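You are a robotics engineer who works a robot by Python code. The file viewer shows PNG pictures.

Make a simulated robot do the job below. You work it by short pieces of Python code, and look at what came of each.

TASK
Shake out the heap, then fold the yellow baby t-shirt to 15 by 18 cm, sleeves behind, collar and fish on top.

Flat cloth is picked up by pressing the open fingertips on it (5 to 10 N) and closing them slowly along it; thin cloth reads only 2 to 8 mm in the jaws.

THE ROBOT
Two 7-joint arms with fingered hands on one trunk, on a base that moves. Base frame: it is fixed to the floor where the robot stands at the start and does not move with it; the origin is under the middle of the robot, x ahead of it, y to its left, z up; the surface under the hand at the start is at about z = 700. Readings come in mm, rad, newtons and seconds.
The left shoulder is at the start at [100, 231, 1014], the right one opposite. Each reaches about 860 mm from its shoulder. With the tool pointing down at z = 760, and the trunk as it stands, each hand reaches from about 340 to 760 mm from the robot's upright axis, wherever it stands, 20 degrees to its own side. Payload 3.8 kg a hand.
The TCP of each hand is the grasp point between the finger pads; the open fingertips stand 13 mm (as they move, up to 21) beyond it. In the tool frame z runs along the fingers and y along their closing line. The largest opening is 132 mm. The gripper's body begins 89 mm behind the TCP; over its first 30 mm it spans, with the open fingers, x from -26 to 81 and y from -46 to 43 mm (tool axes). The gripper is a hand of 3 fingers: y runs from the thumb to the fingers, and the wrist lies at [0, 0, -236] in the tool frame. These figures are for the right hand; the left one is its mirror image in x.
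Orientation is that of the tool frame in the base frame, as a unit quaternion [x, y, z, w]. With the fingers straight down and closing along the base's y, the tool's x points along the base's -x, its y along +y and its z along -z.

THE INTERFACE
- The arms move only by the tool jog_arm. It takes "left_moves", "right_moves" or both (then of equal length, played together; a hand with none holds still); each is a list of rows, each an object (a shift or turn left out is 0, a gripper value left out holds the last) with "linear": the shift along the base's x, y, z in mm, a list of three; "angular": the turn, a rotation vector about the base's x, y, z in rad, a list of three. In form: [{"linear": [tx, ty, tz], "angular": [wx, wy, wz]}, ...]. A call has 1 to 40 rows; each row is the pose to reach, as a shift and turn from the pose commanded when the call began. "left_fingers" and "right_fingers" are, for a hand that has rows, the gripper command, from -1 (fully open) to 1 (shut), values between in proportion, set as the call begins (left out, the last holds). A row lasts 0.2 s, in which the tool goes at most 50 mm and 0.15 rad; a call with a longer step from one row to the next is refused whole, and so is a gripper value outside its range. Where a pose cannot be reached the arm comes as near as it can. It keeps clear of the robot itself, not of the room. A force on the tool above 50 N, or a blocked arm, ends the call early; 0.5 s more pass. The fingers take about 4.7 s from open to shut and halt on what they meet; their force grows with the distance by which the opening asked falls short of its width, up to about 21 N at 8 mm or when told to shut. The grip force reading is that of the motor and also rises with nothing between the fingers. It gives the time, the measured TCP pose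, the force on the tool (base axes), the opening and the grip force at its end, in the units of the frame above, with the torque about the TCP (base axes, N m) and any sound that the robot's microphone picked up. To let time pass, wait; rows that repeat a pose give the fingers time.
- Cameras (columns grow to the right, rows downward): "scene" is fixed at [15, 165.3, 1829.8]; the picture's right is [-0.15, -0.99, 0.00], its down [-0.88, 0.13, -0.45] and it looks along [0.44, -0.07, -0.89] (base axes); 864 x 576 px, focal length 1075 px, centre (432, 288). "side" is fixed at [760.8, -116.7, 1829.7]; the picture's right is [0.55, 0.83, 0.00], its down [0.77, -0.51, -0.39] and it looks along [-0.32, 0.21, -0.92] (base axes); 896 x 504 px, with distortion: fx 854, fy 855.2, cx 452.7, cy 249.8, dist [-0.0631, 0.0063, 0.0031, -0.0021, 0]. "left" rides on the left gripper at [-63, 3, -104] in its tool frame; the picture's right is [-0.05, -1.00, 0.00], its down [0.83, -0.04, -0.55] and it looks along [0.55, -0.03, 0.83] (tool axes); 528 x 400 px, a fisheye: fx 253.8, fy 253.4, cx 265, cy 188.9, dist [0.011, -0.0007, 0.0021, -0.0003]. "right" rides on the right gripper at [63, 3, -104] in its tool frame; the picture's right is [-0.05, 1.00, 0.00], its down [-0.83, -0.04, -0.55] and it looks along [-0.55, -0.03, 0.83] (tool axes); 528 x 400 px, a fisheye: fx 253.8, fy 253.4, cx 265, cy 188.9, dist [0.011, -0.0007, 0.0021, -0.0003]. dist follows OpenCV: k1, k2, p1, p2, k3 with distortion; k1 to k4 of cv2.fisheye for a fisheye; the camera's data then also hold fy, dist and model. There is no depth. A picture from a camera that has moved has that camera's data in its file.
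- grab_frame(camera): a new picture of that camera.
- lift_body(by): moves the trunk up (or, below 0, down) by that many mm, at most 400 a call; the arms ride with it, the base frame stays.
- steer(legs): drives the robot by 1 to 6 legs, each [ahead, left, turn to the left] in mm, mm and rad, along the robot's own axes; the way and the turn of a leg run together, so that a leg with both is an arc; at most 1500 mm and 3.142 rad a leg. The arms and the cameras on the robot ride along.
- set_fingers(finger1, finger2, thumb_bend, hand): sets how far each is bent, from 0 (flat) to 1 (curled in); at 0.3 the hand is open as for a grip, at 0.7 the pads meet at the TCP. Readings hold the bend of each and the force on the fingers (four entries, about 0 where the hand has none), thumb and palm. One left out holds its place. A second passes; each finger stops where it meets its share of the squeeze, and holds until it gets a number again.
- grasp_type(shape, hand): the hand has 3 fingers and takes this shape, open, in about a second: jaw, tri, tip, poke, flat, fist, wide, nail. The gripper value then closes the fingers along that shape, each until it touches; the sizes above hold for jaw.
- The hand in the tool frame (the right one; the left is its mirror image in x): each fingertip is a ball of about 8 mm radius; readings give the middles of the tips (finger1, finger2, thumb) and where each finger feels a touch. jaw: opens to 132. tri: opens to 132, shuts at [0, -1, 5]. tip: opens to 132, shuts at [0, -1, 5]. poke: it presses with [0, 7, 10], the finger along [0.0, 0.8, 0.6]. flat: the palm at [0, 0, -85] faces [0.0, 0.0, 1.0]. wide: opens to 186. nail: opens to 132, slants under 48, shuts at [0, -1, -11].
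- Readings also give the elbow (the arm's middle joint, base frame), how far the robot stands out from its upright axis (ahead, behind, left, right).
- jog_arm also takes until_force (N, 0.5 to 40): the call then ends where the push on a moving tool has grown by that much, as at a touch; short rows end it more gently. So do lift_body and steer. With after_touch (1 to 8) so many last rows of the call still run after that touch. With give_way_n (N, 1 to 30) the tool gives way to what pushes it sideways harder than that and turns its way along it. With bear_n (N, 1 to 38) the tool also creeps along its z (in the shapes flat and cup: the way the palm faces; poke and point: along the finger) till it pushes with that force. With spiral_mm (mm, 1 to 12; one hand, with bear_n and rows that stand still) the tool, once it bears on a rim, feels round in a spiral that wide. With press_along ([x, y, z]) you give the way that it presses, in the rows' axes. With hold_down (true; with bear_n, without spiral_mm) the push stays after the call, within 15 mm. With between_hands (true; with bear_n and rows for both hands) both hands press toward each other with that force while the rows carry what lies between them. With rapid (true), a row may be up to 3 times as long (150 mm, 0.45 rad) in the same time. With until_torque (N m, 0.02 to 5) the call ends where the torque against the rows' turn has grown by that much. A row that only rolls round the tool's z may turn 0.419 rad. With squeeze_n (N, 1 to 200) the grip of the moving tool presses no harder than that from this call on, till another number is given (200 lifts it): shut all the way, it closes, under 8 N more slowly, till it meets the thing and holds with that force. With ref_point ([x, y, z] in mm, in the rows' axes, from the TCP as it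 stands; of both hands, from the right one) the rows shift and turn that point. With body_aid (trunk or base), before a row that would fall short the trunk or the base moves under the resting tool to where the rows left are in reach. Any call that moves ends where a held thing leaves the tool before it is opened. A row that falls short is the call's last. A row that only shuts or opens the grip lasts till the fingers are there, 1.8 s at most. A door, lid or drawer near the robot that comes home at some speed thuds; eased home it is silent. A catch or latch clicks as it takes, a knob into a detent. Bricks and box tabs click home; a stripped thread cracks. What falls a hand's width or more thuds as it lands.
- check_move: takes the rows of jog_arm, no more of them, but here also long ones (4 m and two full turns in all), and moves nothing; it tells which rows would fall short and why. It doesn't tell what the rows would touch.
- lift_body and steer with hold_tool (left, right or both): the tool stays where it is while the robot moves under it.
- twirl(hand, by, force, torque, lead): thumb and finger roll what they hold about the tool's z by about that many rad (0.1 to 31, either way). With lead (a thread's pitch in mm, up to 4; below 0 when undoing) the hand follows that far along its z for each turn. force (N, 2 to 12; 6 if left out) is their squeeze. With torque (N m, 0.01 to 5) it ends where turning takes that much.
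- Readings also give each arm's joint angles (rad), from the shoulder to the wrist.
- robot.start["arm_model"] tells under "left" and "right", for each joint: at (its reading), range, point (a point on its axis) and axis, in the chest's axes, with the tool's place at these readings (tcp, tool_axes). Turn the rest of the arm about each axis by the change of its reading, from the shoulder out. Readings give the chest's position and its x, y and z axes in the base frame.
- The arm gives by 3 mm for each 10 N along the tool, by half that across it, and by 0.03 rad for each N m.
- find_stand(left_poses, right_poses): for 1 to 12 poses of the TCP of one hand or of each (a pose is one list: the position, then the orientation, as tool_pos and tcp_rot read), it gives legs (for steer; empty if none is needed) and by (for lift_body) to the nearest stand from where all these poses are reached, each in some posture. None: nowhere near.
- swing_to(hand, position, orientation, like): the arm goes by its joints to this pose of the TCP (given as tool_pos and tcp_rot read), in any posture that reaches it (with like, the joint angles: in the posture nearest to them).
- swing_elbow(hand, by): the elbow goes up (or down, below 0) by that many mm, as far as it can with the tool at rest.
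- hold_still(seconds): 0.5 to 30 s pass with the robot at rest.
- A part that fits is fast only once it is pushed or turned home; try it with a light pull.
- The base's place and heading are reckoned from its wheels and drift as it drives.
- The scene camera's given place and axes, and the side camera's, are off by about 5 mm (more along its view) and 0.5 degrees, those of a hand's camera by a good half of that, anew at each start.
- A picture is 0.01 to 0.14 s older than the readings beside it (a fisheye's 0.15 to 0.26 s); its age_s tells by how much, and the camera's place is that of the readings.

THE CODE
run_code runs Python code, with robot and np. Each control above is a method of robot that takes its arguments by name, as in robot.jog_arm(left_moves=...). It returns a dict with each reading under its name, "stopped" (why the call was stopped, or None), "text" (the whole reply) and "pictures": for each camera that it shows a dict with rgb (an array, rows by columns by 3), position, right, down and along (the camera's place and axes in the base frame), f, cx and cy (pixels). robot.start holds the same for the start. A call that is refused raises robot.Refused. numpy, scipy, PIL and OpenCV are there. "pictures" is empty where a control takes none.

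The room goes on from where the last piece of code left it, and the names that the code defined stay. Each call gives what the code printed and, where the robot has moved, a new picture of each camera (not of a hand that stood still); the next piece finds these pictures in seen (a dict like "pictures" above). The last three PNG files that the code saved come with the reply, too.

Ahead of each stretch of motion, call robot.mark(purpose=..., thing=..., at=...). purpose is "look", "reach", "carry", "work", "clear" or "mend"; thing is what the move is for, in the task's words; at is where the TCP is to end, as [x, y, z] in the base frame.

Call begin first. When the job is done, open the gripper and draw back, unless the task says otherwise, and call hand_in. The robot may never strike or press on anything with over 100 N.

Request:
begin()

```text
The code runs in /workdir/runs/start0.
t: 0.0
left_tool_pos: [492.1, 256.9, 1018.3]
left_tcp_rot: [0.001, 1.0, -0.004, -0.002]
left_ft_force: [0.0, 0.0, 0.0]
left_moment: [0.0, 0.0, 0.0]
left_gripper_width: 131.9
left_finger_force: 0.2
left_shape: jaw
left_bend: [0.3, 0.3, 0.3]
left_finger forces: [0.0, 0.0, 0.0, 0.0, 0.0, 0.0]
left_fingertips: [[-11.4, 73.9, 5.3], [12.0, 74.4, 5.8], [-0.1, -74.7, 4.1]]
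left_joint angles: [2.719, 1.421, -1.642, 1.663, -1.054, 1.819, -0.74]
left_elbow: [281.1, 452.1, 1166.0]
right_tool_pos: [367.9, -52.8, 1000.9]
right_tcp_rot: [0.001, 1.0, 0.003, 0.003]
right_ft_force: [0.0, 0.0, 0.0]
right_moment: [0.0, 0.0, 0.0]
right_gripper_width: 131.9
right_finger_force: 0.0
right_shape: jaw
right_bend: [0.3, 0.3, 0.3]
right_finger forces: [0.0, 0.1, 0.0, 0.0, 0.1, 0.0]
right_fingertips: [[12.0, 74.7, 4.8], [-11.9, 73.9, 4.4], [0.1, -75.0, 4.5]]
right_joint angles: [2.637, 1.026, -1.283, 1.977, 2.206, -1.689, 0.028]
right_elbow: [351.1, -348.1, 1183.0]
trunk travel left (down, up): [-296.0, 186.0]
robot x, y, heading: [-2.6, 0.5, 0.001]
stands out: [580.0, 290.0, 520.0, 410.0]
chest position: [55.9, 0.1, 997.9]
chest axes: [[0.8409, 0.0, -0.5411], [0.0, 1.0, 0.0], [0.5411, 0.0, 0.8409]]
at 0 s; pictures: scene, right, left, side
```

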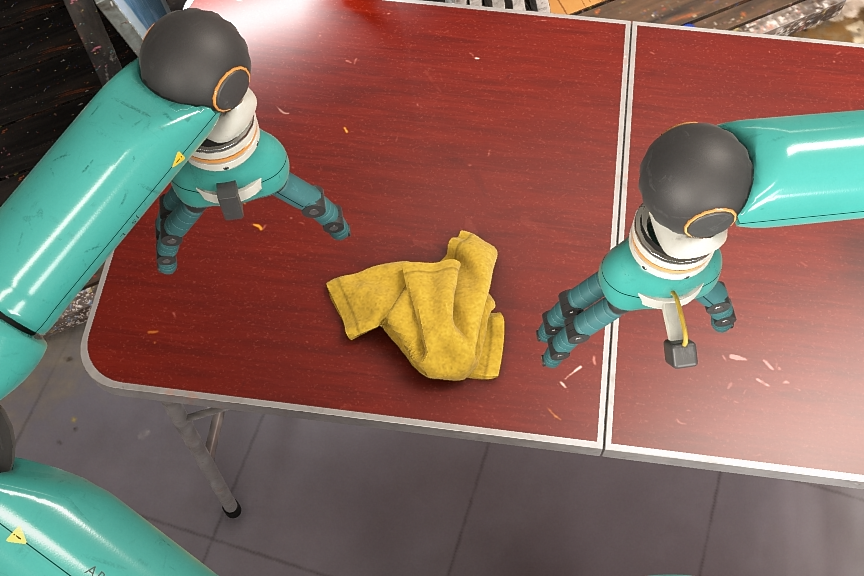

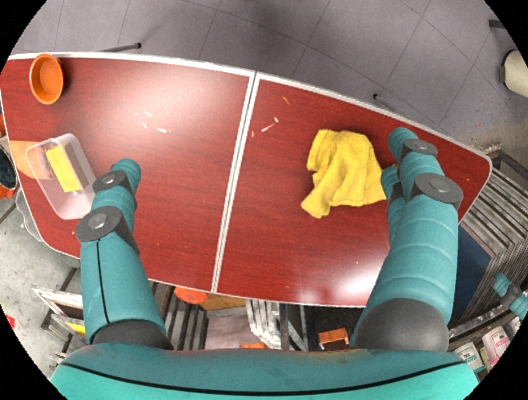

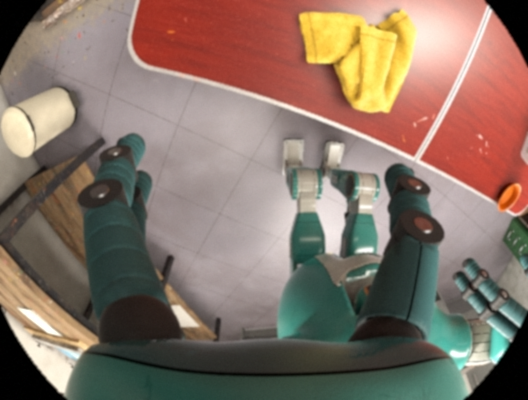

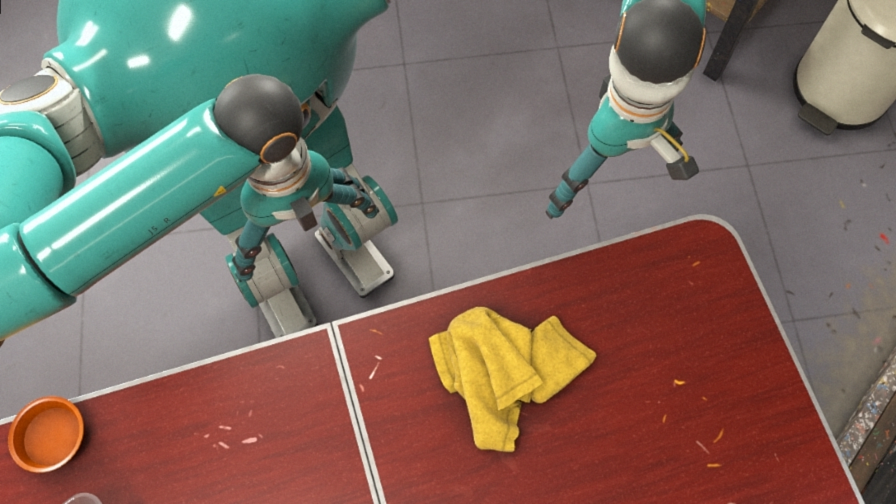

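```python
import numpy as np, cv2
from PIL import Image
S=robot.start
print(S.keys())
for k,p in S['pictures'].items():
    print(k,{a:(b if a!='rgb' else b.shape) for a,b in p.items()})
print(S['arm_model'])
def ray(p,u,v):
    u=np.atleast_1d(u).astype(float);v=np.atleast_1d(v).astype(float)
    fx=p['f'];fy=p.get('fy',fx)
    K=np.array([[fx,0,p['cx']],[0,fy,p['cy']],[0,0,1.]])
    pts=np.stack([u,v],-1).reshape(-1,1,2)
    d=p.get('dist')
    if d is None: n=np.stack([(u-p['cx'])/fx,(v-p['cy'])/fy],-1)
    elif len(d)==4: n=cv2.fisheye.undistortPoints(pts,K,np.array(d,float)).reshape(-1,2)
    else: n=cv2.undistortPoints(pts,K,np.array(d,float)).reshape(-1,2)
    R=np.array([p['right'],p['down'],p['along']],float)
    return np.c_[n,np.ones(len(n))]@R
def px2w(p,u,v,z=700):
    r=ray(p,u,v);o=np.array(p['position'],float)
    w=o+r*((z-o[2])/r[:,2])[:,None]
    return w[0] if len(w)==1 else w
def w2px(p,W):
    W=np.atleast_2d(np.array(W,float))
    R=np.array([p['right'],p['down'],p['along']],float)
    c=(W-np.array(p['position']))@np.linalg.inv(R)
    fx=p['f'];fy=p.get('fy',fx)
    K=np.array([[fx,0,p['cx']],[0,fy,p['cy']],[0,0,1.]])
    d=p.get('dist')
    if d is None: return np.stack([c[:,0]/c[:,2]*fx+p['cx'],c[:,1]/c[:,2]*fy+p['cy']],-1)
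    if len(d)==4: return cv2.fisheye.projectPoints(c.reshape(-1,1,3),np.zeros(3),np.zeros(3),K,np.array(d,float))[0].reshape(-1,2)
    return cv2.projectPoints(c.reshape(-1,1,3),np.zeros(3),np.zeros(3),K,np.array(d,float))[0].reshape(-1,2)
def tri(obs):
    A=np.zeros((3,3));b=np.zeros(3)
    for p,u,v in obs:
        r=ray(p,u,v)[0];r/=np.linalg.norm(r);M=np.eye(3)-np.outer(r,r);A+=M;b+=M@np.array(p['position'])
    X=np.linalg.solve(A,b)
    return X,[ (w2px(p,X)[0]-[u,v]).round(1) for p,u,v in obs]
def ortho(p,x0=250,x1=800,y0=-200,y1=500,z=700,s=1.5,grid=50):
    # up = +x, left = +y
    xs=x1-np.arange(int((x1-x0)*s))/s; ys=y1-np.arange(int((y1-y0)*s))/s
    X,Y=np.meshgrid(xs,ys,indexing='ij')
    uv=w2px(p,np.stack([X.ravel(),Y.ravel(),np.full(X.size,z)],-1)).astype(np.float32)
    im=cv2.remap(np.ascontiguousarray(p['rgb']),uv[:,0].reshape(X.shape),uv[:,1].reshape(X.shape),cv2.INTER_CUBIC)
    if grid:
        ov=im.copy()
        for x in range(int(np.ceil(x0/grid)*grid),int(x1)+1,grid):
            r=int((x1-x)*s);cv2.line(ov,(0,r),(im.shape[1],r),(255,255,255),1)
        for y in range(int(np.ceil(y0/grid)*grid),int(y1)+1,grid):
            c=int((y1-y)*s);cv2.line(ov,(c,0),(c,im.shape[0]),(255,255,255),1)
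        im=cv2.addWeighted(im,.75,ov,.25,0)
        for x in range(int(np.ceil(x0/grid)*grid),int(x1)+1,grid):
            r=int((x1-x)*s);cv2.putText(im,str(x),(2,r-2),0,.4,(0,255,255),1)
        for y in range(int(np.ceil(y0/grid)*grid),int(y1)+1,grid):
            c=int((y1-y)*s);cv2.putText(im,str(y),(c+2,12),0,.4,(0,255,255),1)
    return im
def save(n,im): Image.fromarray(im).save(n)
def crop(p,u0,v0,u1,v1,s=4): return cv2.resize(np.ascontiguousarray(p['rgb'][v0:v1,u0:u1]),None,fx=s,fy=s,interpolation=cv2.INTER_CUBIC)
P=S['pictures']
save('a.png',crop(P['scene'],300,200,540,410,4))
save('b.png',crop(P['side'],400,280,620,470,4))
save('c.png',np.hstack([ortho(P['scene'],y0=-250,y1=550,x0=250,x1=950,s=1),ortho(P['side'],y0=-250,y1=550,x0=250,x1=950,s=1)]))
```

```text
dict_keys(['stopped', 'text', 't', 'left_tool_pos', 'left_tcp_rot', 'left_ft_force', 'left_moment', 'left_gripper_width', 'left_finger_force', 'left_shape', 'left_bend', 'left_finger forces', 'left_fingertips', 'left_joint angles', 'left_elbow', 'right_tool_pos', 'right_tcp_rot', 'right_ft_force', 'right_moment', 'right_gripper_width', 'right_finger_force', 'right_shape', 'right_bend', 'right_finger forces', 'right_fingertips', 'right_joint angles', 'right_elbow', 'trunk travel left (down, up)', 'robot x, y, heading', 'stands out', 'chest position', 'chest axes', 'pictures', 'arm_model'])
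scene {'position': array([  15. ,  165.3, 1829.8]), 'right': array([-0.1507, -0.9886,  0.    ]), 'down': array([-0.8835,  0.1347, -0.4487]), 'along': array([ 0.4436, -0.0676, -0.8937]), 'f': 1074.8, 'cx': 432.0, 'cy': 288.0, 'age_s': 0.051, 'rgb': (576, 864, 3)}
right {'position': array([ 305.2,  -49.9, 1104.7]), 'right': array([0.0534, 0.9985, 0.007 ]), 'down': array([ 0.8276, -0.0483,  0.5592]), 'along': array([ 0.5587, -0.0241, -0.829 ]), 'f': 253.8, 'cx': 265.0, 'cy': 188.9, 'fy': 253.4, 'dist': array([ 0.011 , -0.0007,  0.0021, -0.0003]), 'model': 'fisheye', 'age_s': 0.217, 'rgb': (400, 528, 3)}
left {'position': array([ 555.3,  260.8, 1122.4]), 'right': array([ 0.0518, -0.9987,  0.0077]), 'down': array([-0.8291, -0.0387,  0.5577]), 'along': array([-0.5566, -0.0353, -0.83  ]), 'f': 253.8, 'cx': 265.0, 'cy': 188.9, 'fy': 253.4, 'dist': array([ 0.011 , -0.0007,  0.0021, -0.0003]), 'model': 'fisheye', 'age_s': 0.224, 'rgb': (400, 528, 3)}
side {'position': array([ 760.8, -116.7, 1829.7]), 'right': array([0.5549, 0.8319, 0.    ]), 'down': array([ 0.7671, -0.5116, -0.3872]), 'along': array([-0.3221,  0.2148, -0.922 ]), 'f': 854.0, 'cx': 452.7, 'cy': 249.8, 'fy': 855.2, 'dist': array([-0.0631,  0.0063,  0.0031, -0.0021,  0.    ]), 'model': 'radial', 'age_s': 0.041, 'rgb': (504, 896, 3)}
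{'left': {'at': [2.71975, 1.42052, -1.64288, 1.66382, -1.05366, 1.81793, -0.74037], 'range': [[-1.15192, 2.96706], [-0.40143, 2.56563], [-2.56563, 2.56563], [0.03491, 2.51327], [-2.86234, 2.86234], [-2.00713, 2.00713], [-3.00197, 3.00197]], 'point': [[20.0, 173.9, 0.0], [28.4, 231.4, 37.3], [45.6, 303.2, 99.7], [98.6, 451.7, 263.9], [144.6, 403.8, 338.3], [228.5, 259.2, 452.3], [258.2, 258.7, 406.0]], 'axis': [[0.0, -0.9553, -0.2955], [-0.9124, -0.121, 0.3911], [-0.1782, -0.7428, -0.6454], [0.8834, 0.1681, -0.4373], [-0.4149, 0.7143, -0.5636], [0.6259, 0.6736, 0.393], [-0.5388, 0.0092, 0.8424]], 'slides': [False, False, False, False, False, False, False], 'tcp': [355.9, 257.0, 253.2], 'tool_axes': [[-0.8424, 0.0011, -0.5388], [0.0059, 1.0, -0.0071], [0.5388, -0.0092, -0.8424]]}, 'right': {'at': [2.63789, 1.0266, -1.28299, 1.97728, 2.20627, -1.68983, 0.02775], 'range': [[-1.15192, 2.96706], [-0.40143, 2.56563], [-2.56563, 2.56563], [0.03491, 2.51327], [-2.86234, 2.86234], [-2.00713, 2.00713], [-3.00197, 3.00197]], 'point': [[20.0, -173.9, 0.0], [29.8, -231.6, 36.6], [64.7, -274.3, 116.0], [147.9, -347.5, 314.8], [150.0, -254.7, 351.1], [132.0, -53.9, 369.3], [162.0, -53.6, 323.2]], 'axis': [[0.0, -0.9553, 0.2955], [0.8758, -0.1426, -0.4611], [0.3608, -0.4413, 0.8217], [-0.9308, -0.1148, 0.3471], [-0.0886, 0.992, 0.0904], [0.8379, 0.0252, 0.5453], [0.5453, 0.0053, -0.8382]], 'slides': [False, False, False, False, False, False, False], 'tcp': [260.9, -52.7, 171.2], 'tool_axes': [[-0.8382, 0.0025, -0.5453], [-0.0008, 1.0, 0.0058], [0.5453, 0.0053, -0.8382]]}}
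at 0 s; pictures: a.png, b.png, c.png
```

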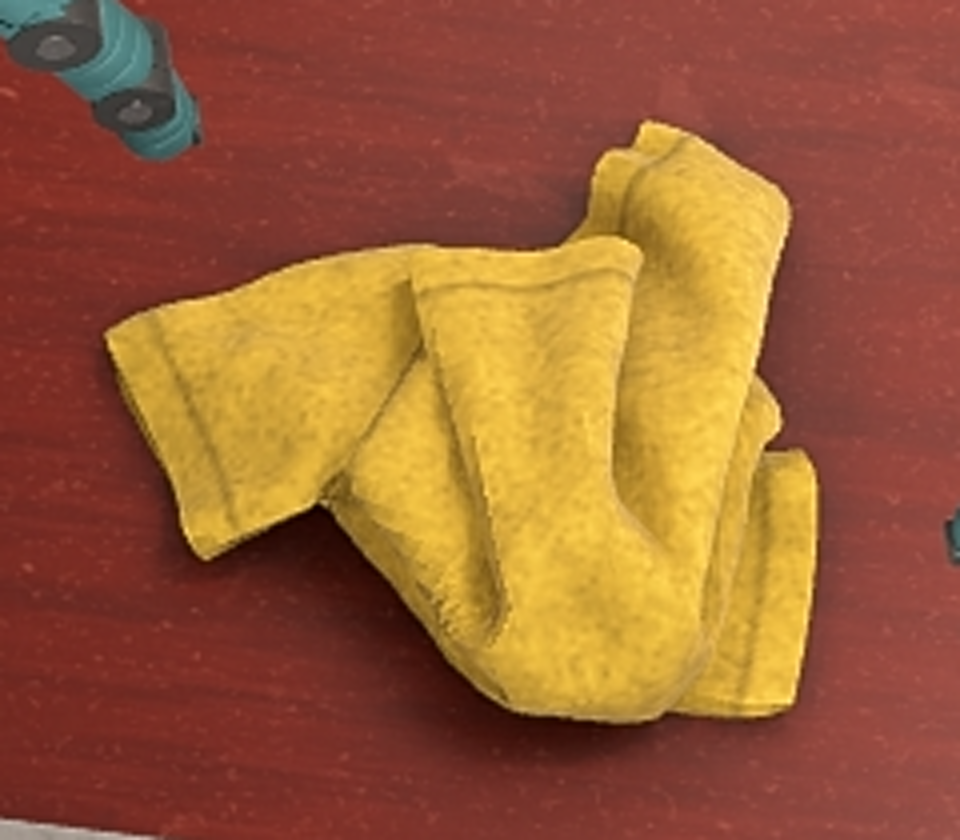

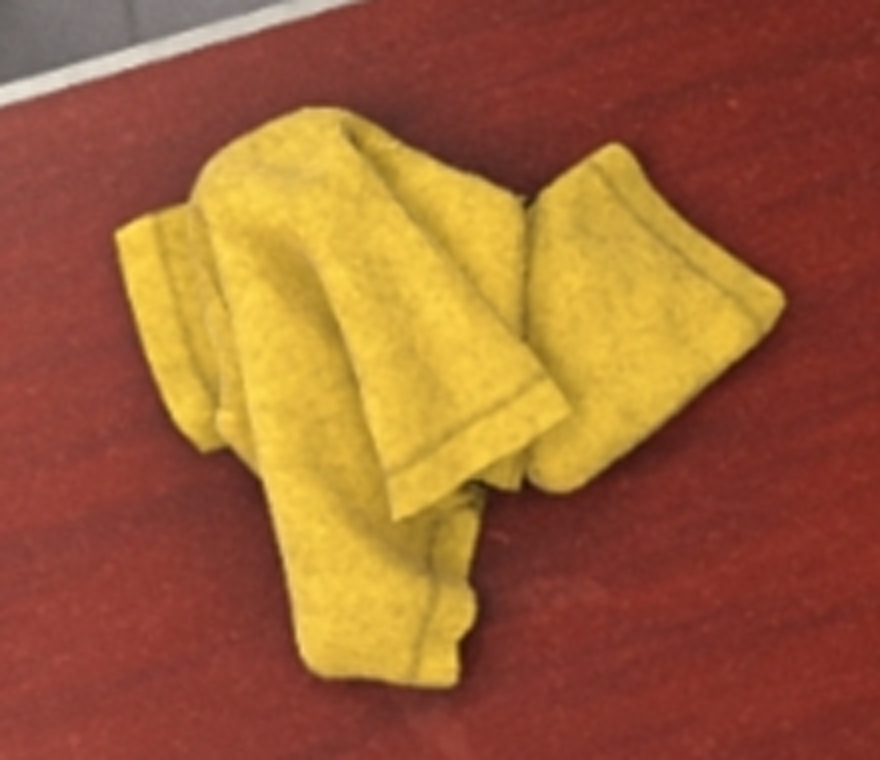

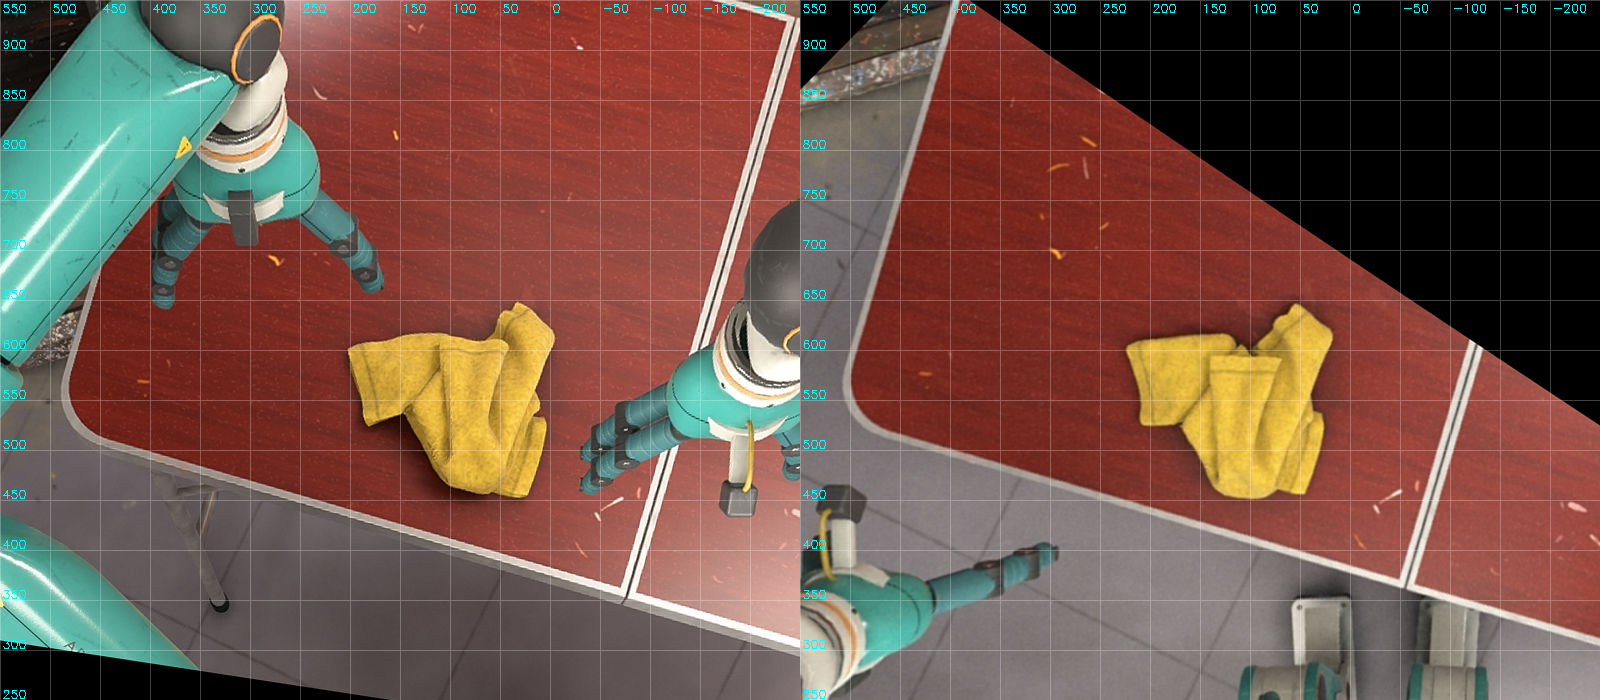

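```python
save('a.png',np.hstack([ortho(P['left'],y0=-250,y1=550,x0=250,x1=950,s=1),ortho(P['right'],y0=-250,y1=550,x0=250,x1=950,s=1)]))
save('b.png',np.hstack([crop(P['left'],285,0,435,130,5),crop(P['right'],275,110,425,240,5)]))
save('c.png',np.hstack([crop(P['scene'],520,280,760,470,3),crop(P['side'],200,140,440,330,3)]))
```

```text
at 0 s; pictures: a.png, b.png, c.png
```

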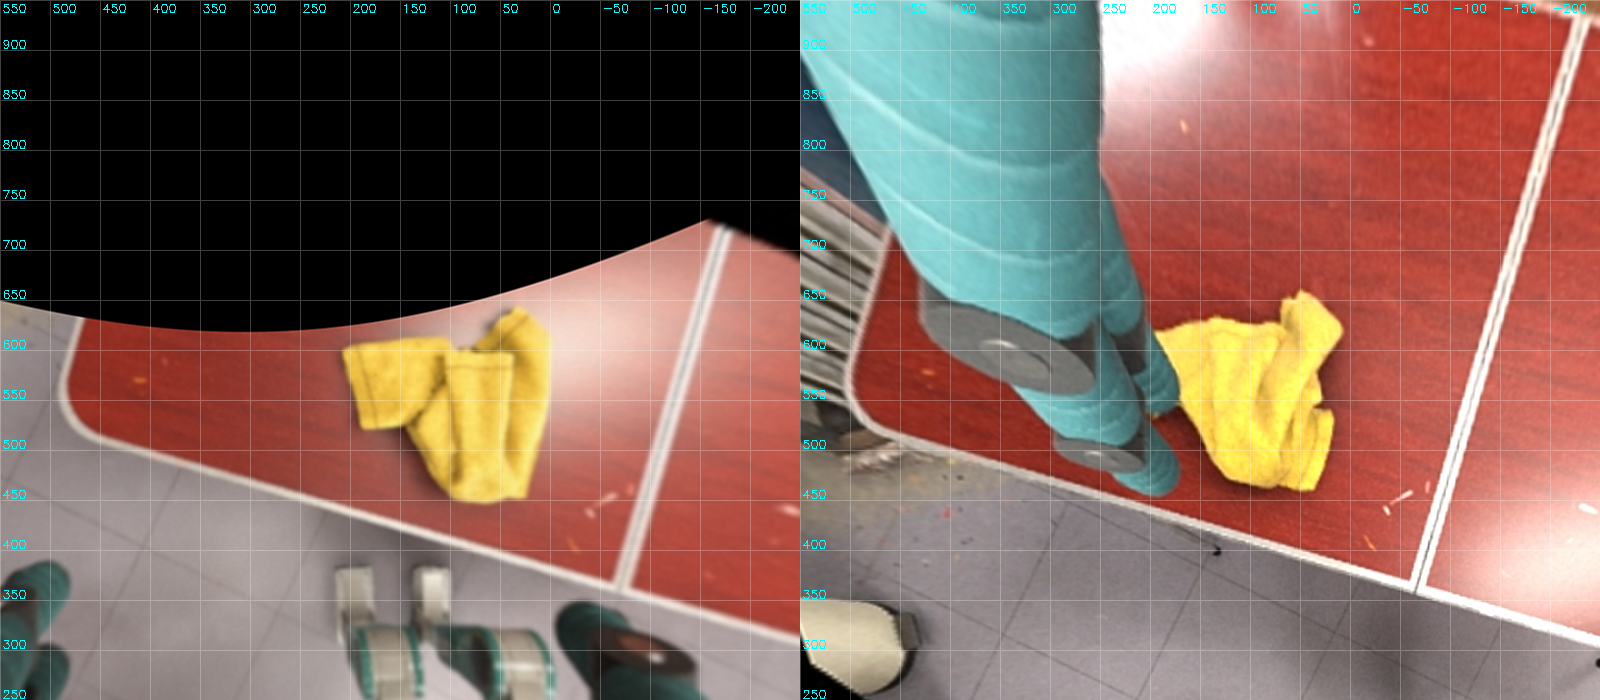

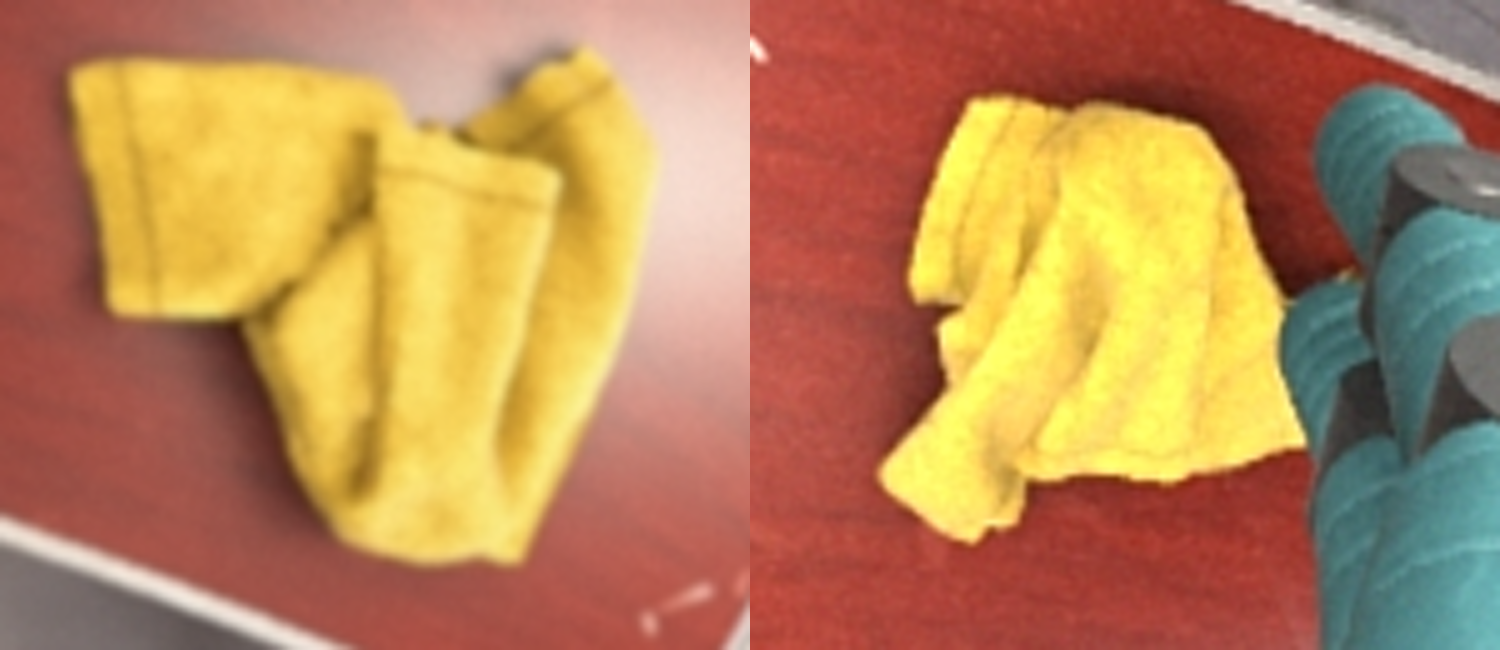

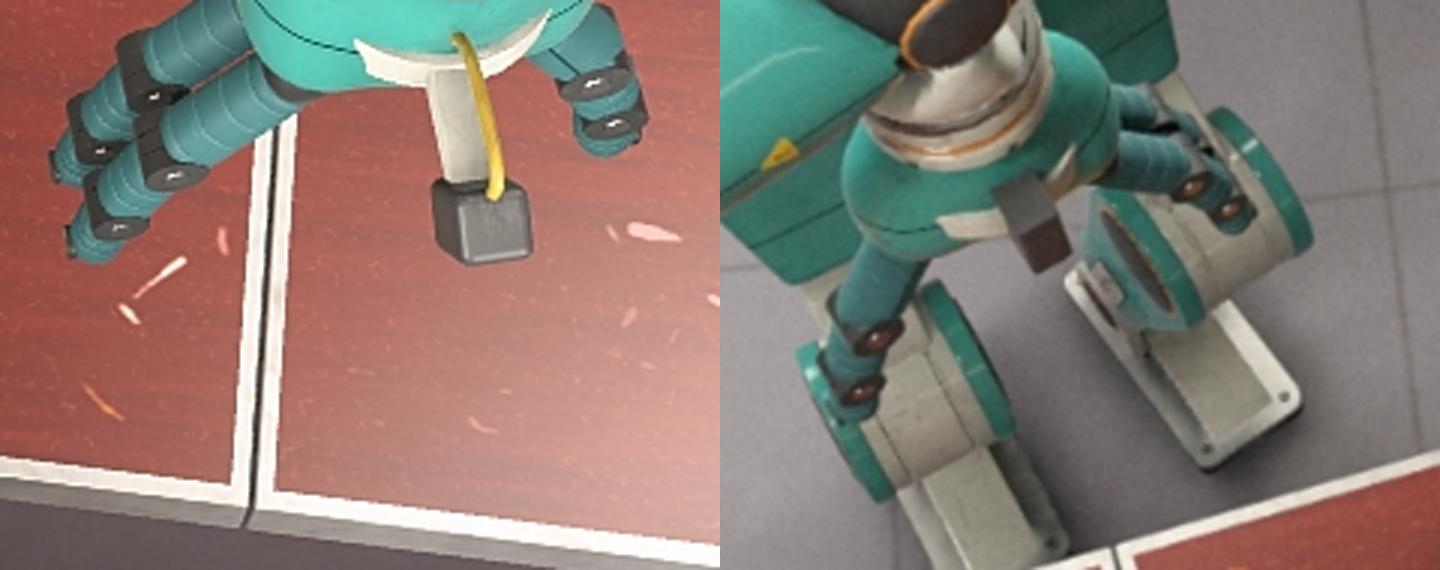

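```python
from scipy.spatial.transform import Rotation as Rot
from scipy.optimize import least_squares
def patch(p,x,y,h,z=700,s=2):
    im=ortho(p,x-h,x+h,y-h,y+h,z,s,0).astype(np.float32)
    g=im[...,1]
    return g-cv2.GaussianBlur(g,(0,0),12)
feats=[(435,-48),(401,-31),(569,407),(690,275),(815,154),(450,-62),(362,-75),(855,232),(902,-29),(438,-248)]
obs=[]
for i,(x,y) in enumerate(feats):
    T=patch(P['scene'],x,y,16)
    obs.append(('scene',i,w2px(P['scene'],[x,y,700])[0]))
    for c,off in (('side',(7,19)),('left',(2,6)),('right',(7,12))):
        I=patch(P[c],x+off[0],y+off[1],26)
        m=cv2.matchTemplate(I,T,cv2.TM_CCOEFF_NORMED);_,v,_,l=cv2.minMaxLoc(m)
        X=x+off[0]+10-l[1]/2;Y=y+off[1]+10-l[0]/2
        print(i,c,round(v,2),X-x,Y-y)
        if v>0.7: obs.append((c,i,w2px(P[c],[X,Y,700])[0]))
def corr(p,d):
    q=dict(p);R=Rot.from_rotvec(d[:3]).as_matrix()
    for k in('right','down','along'): q[k]=R@np.array(p[k])
    q['position']=np.array(p['position'])+d[3:6];return q
cams=['scene','side','left','right']
def res(v):
    r=[];D=v[:24].reshape(4,6);z=v[24];F=v[25:].reshape(-1,2)
    for j,c in enumerate(cams):
        sr,st=(0.007,5) if j<2 else (0.005,3.5)
        r+=list(D[j,:3]/sr)+list(D[j,3:]/st)
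    r.append((z-700)/10)
    for c,i,uv in obs:
        r+=list((w2px(corr(P[c],D[cams.index(c)]),[*F[i],z])[0]-uv)/0.6)
    return r
sol=least_squares(res,np.r_[np.zeros(24),700,np.ravel(feats)],x_scale=np.r_[np.tile([.01]*3+[5]*3,4),np.full(1+2*len(feats),5)])
print(sol.cost,sol.x[:24].reshape(4,6).round(4),sol.x[24]);print(sol.x[25:].reshape(-1,2).round(1))
```

```text
0 side 0.94 7.5 21.0
0 left 0.64 3.5 7.5
0 right 0.88 6.0 11.0
1 side 0.86 8.0 21.0
1 left 0.5 4.5 7.5
1 right 0.85 6.0 10.5
2 side 0.92 8.0 18.5
2 left 0.79 1.0 3.5
2 right 0.79 9.0 15.5
3 side 0.97 6.5 18.5
3 left 0.0 12.0 16.0
3 right 0.42 1.5 5.5
4 side 0.18 -3.0 29.0
4 left 0.0 12.0 16.0
4 right 0.79 9.0 12.0
5 side 0.94 7.5 21.0
5 left 0.66 3.5 7.0
5 right 0.88 6.5 10.5
6 side 0.91 8.5 21.5
6 left 0.59 4.5 7.5
6 right 0.81 6.0 11.0
7 side 0.51 4.5 19.5
7 left 0.0 12.0 16.0
7 right 0.19 10.0 10.5
8 side 0.0 17.0 29.0
8 left 0.0 12.0 16.0
8 right 0.6 5.5 10.5
9 side 0.97 7.0 24.0
9 left 0.73 3.5 8.0
9 right 0.9 5.5 13.0
4.635967705723857 [[ 4.9000e-03 -1.1000e-03  2.1000e-03  3.3417e+00  9.5810e-01 -5.4856e+00]
 [-6.6000e-03  2.9000e-03  4.3000e-03 -2.9540e-01 -3.9777e+00  4.2616e+00]
 [ 1.3000e-03 -2.0000e-04 -2.2000e-03  3.2480e-01  2.0024e+00  1.5122e+00]
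 [-4.8000e-03  2.6000e-03  9.0000e-04 -1.8175e+00 -5.2280e-01 -9.9550e-01]] 700.6774180521077
[[ 437.5  -39.5]
 [ 403.7  -22.7]
 [ 570.9  413.6]
 [ 691.2  282.3]
 [ 815.8  162.1]
 [ 452.5  -53.5]
 [ 365.   -66.4]
 [ 855.8  239.9]
 [ 902.1  -19.7]
 [ 440.5 -237.5]]
at 0 s; pictures: none, as the robot has not moved
```

```python
D={c:sol.x[:24].reshape(4,6)[j] for j,c in enumerate(cams)}
def C(c,pics=None):
    p=(pics or seen)[c]
    return corr(p,D[c]) if c in('scene','side') else p
def G(c): 
    r=robot.grab_frame(camera=c)
    return C(c,r['pictures'])
sc,sd=C('scene',P),C('side',P)
def a(u,v): return (sc,300+u/4-.375,200+v/4-.375)
def b(u,v): return (sd,400+u/4-.375,280+v/4-.375)
for n,o in dict(Lcuff_far=[a(105,335),b(785,300)],Lcuff_near=[a(203,558),b(618,143)],Rcuff_near=[a(795,708),b(115,235)],Rcuff_far=[a(805,450),b(205,450)],hemA=[a(413,252),b(570,411)],hemfold=[a(642,255),b(394,519)],far=[a(648,122),b(457,686)]).items():
    X,e=tri(o);print(n,X.round(1),e)
save('a.png',np.hstack([ortho(sc,420,680,-40,240,705,3,20),ortho(sd,420,680,-40,240,705,3,20)]))
def Q(yaw,tilt=(0,0,0)):
    return Rot.from_rotvec(tilt)*Rot.from_rotvec([0,0,np.radians(yaw)])*Rot.from_quat([0,1,0,0])
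last=S
def pose(h): return np.array(last[h+'_tool_pos'],float),Rot.from_quat(last[h+'_tcp_rot'])
def row(h,p,R):
    p0,R0=pose(h);return {'linear':[float(x) for x in np.array(p)-p0],'angular':[float(x) for x in (R*R0.inv()).as_rotvec()]}
print(robot.check_move(left_moves=[row('left',[585,190,760],Q(90)),row('left',[585,190,715],Q(90)),row('left',[560,240,1150],Q(90))],right_moves=[row('right',[490,25,760],Q(90)),row('right',[490,25,715],Q(90)),row('right',[560,-100,1150],Q(90))])['text'])
```

```text
Lcuff_far [599.5 210.  706.5] [array([-0.1, -0. ]), array([-0.1,  0. ])]
Lcuff_near [522.9 191.8 712.1] [array([-2. , -0.6]), array([-1.7,  0.4])]
Rcuff_near [453.7  31.9 707.3] [array([-0.4, -0.1]), array([-0.3,  0.1])]
Rcuff_far [532.6  15.8 706.3] [array([-1.2, -0.3]), array([-1. ,  0.2])]
hemA [595.1 118.9 740.3] [array([-0.2, -0.1]), array([-0.2,  0.1])]
hemfold [590.6  53.1 728. ] [array([-0.1, -0. ]), array([-0.1,  0. ])]
far [644.2  42.1 709.6] [array([-0., -0.]), array([-0.,  0.])]
every row is in reach
left fingertips at the last pose, as now bent (base frame): [[486.0, 252.0, 1145.0], [486.0, 228.0, 1145.0], [635.0, 240.0, 1146.0]]
right fingertips at the last pose, as now bent (base frame): [[486.0, -112.0, 1145.0], [486.0, -88.0, 1145.0], [635.0, -100.0, 1146.0]]
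at 0 s; pictures: scene, side, a.png
```

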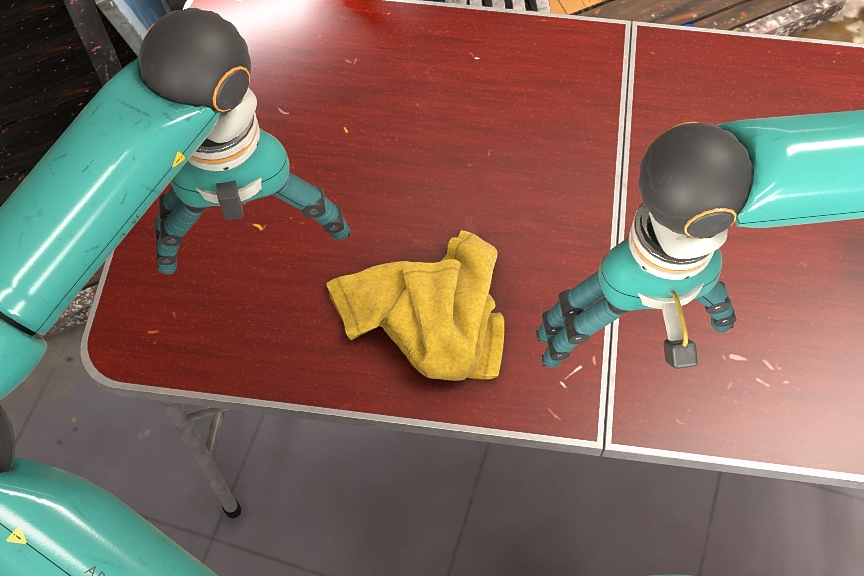

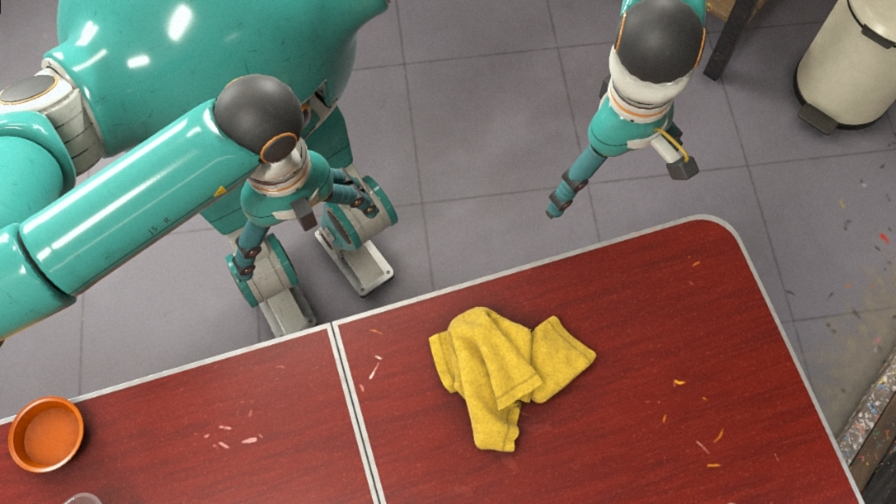

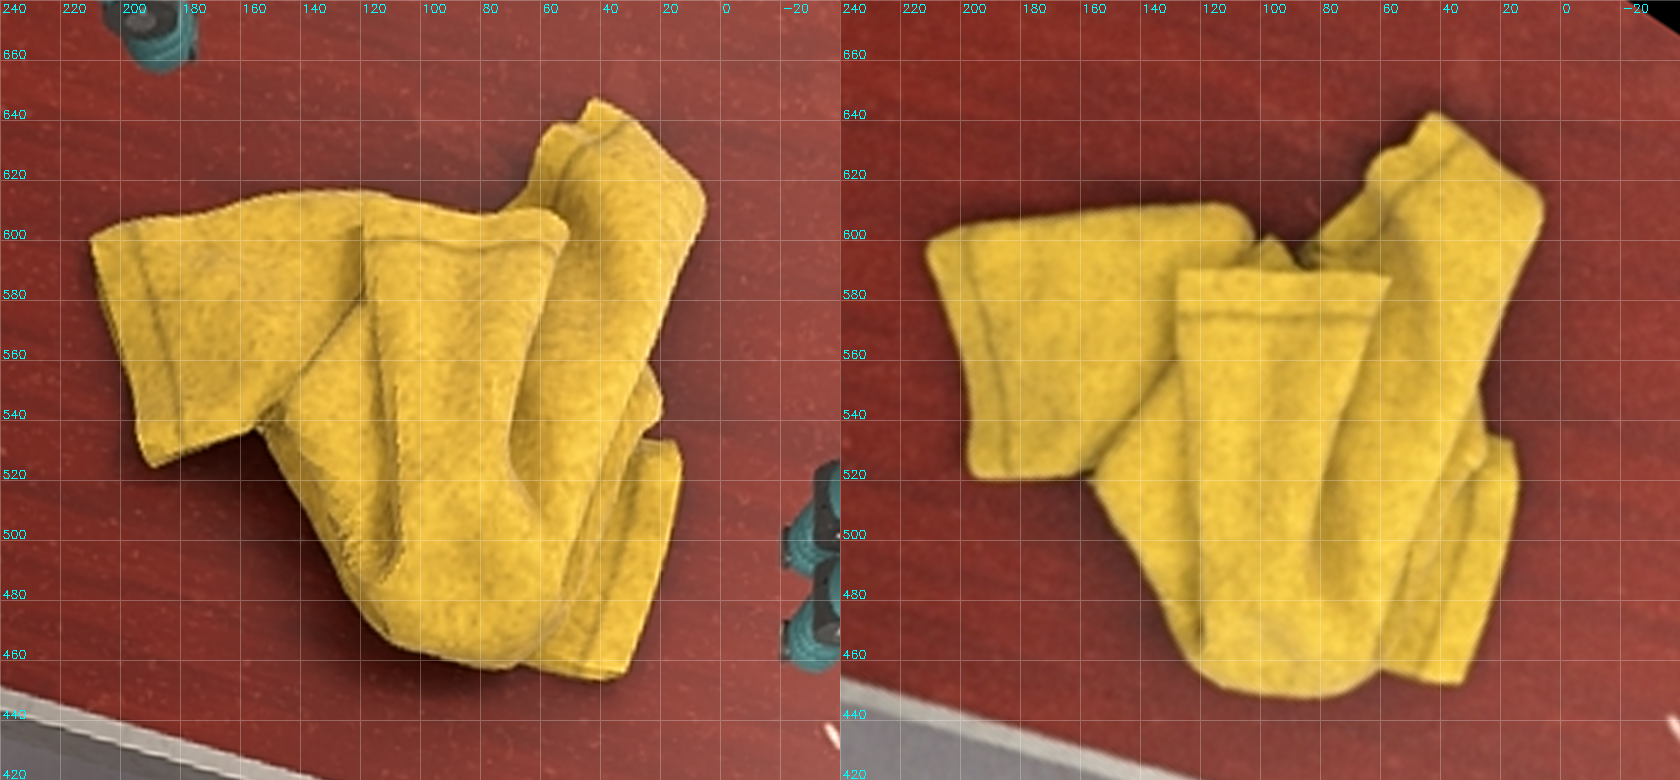

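```python
def avg(c,n=6):
    ps=[G(c) for _ in range(n)]
    q=dict(ps[-1]);q['rgb']=np.mean([p['rgb'].astype(np.float32) for p in ps],0).round().astype(np.uint8);return q
def enh(im,lo=None,hi=None):
    g=im.astype(np.float32)[...,:2].mean(-1)
    m=(im[...,1]>0.55*im[...,0])&(im[...,2]<0.6*im[...,1])
    lo=np.percentile(g[m],1) if lo is None else lo;hi=np.percentile(g[m],99.8) if hi is None else hi
    return (np.clip((g-lo)/(hi-lo),0,1)*255).astype(np.uint8)
A={c:avg(c) for c in cams}
save('a.png',enh(crop(A['scene'],315,220,520,390,7)))
save('b.png',enh(crop(A['side'],420,295,605,460,7)))
save('c.png',np.hstack([enh(crop(A['left'],290,0,425,120,7)),enh(crop(A['right'],290,115,410,235,7))]))
```

```text
at 0 s; pictures: a.png, b.png, c.png
```

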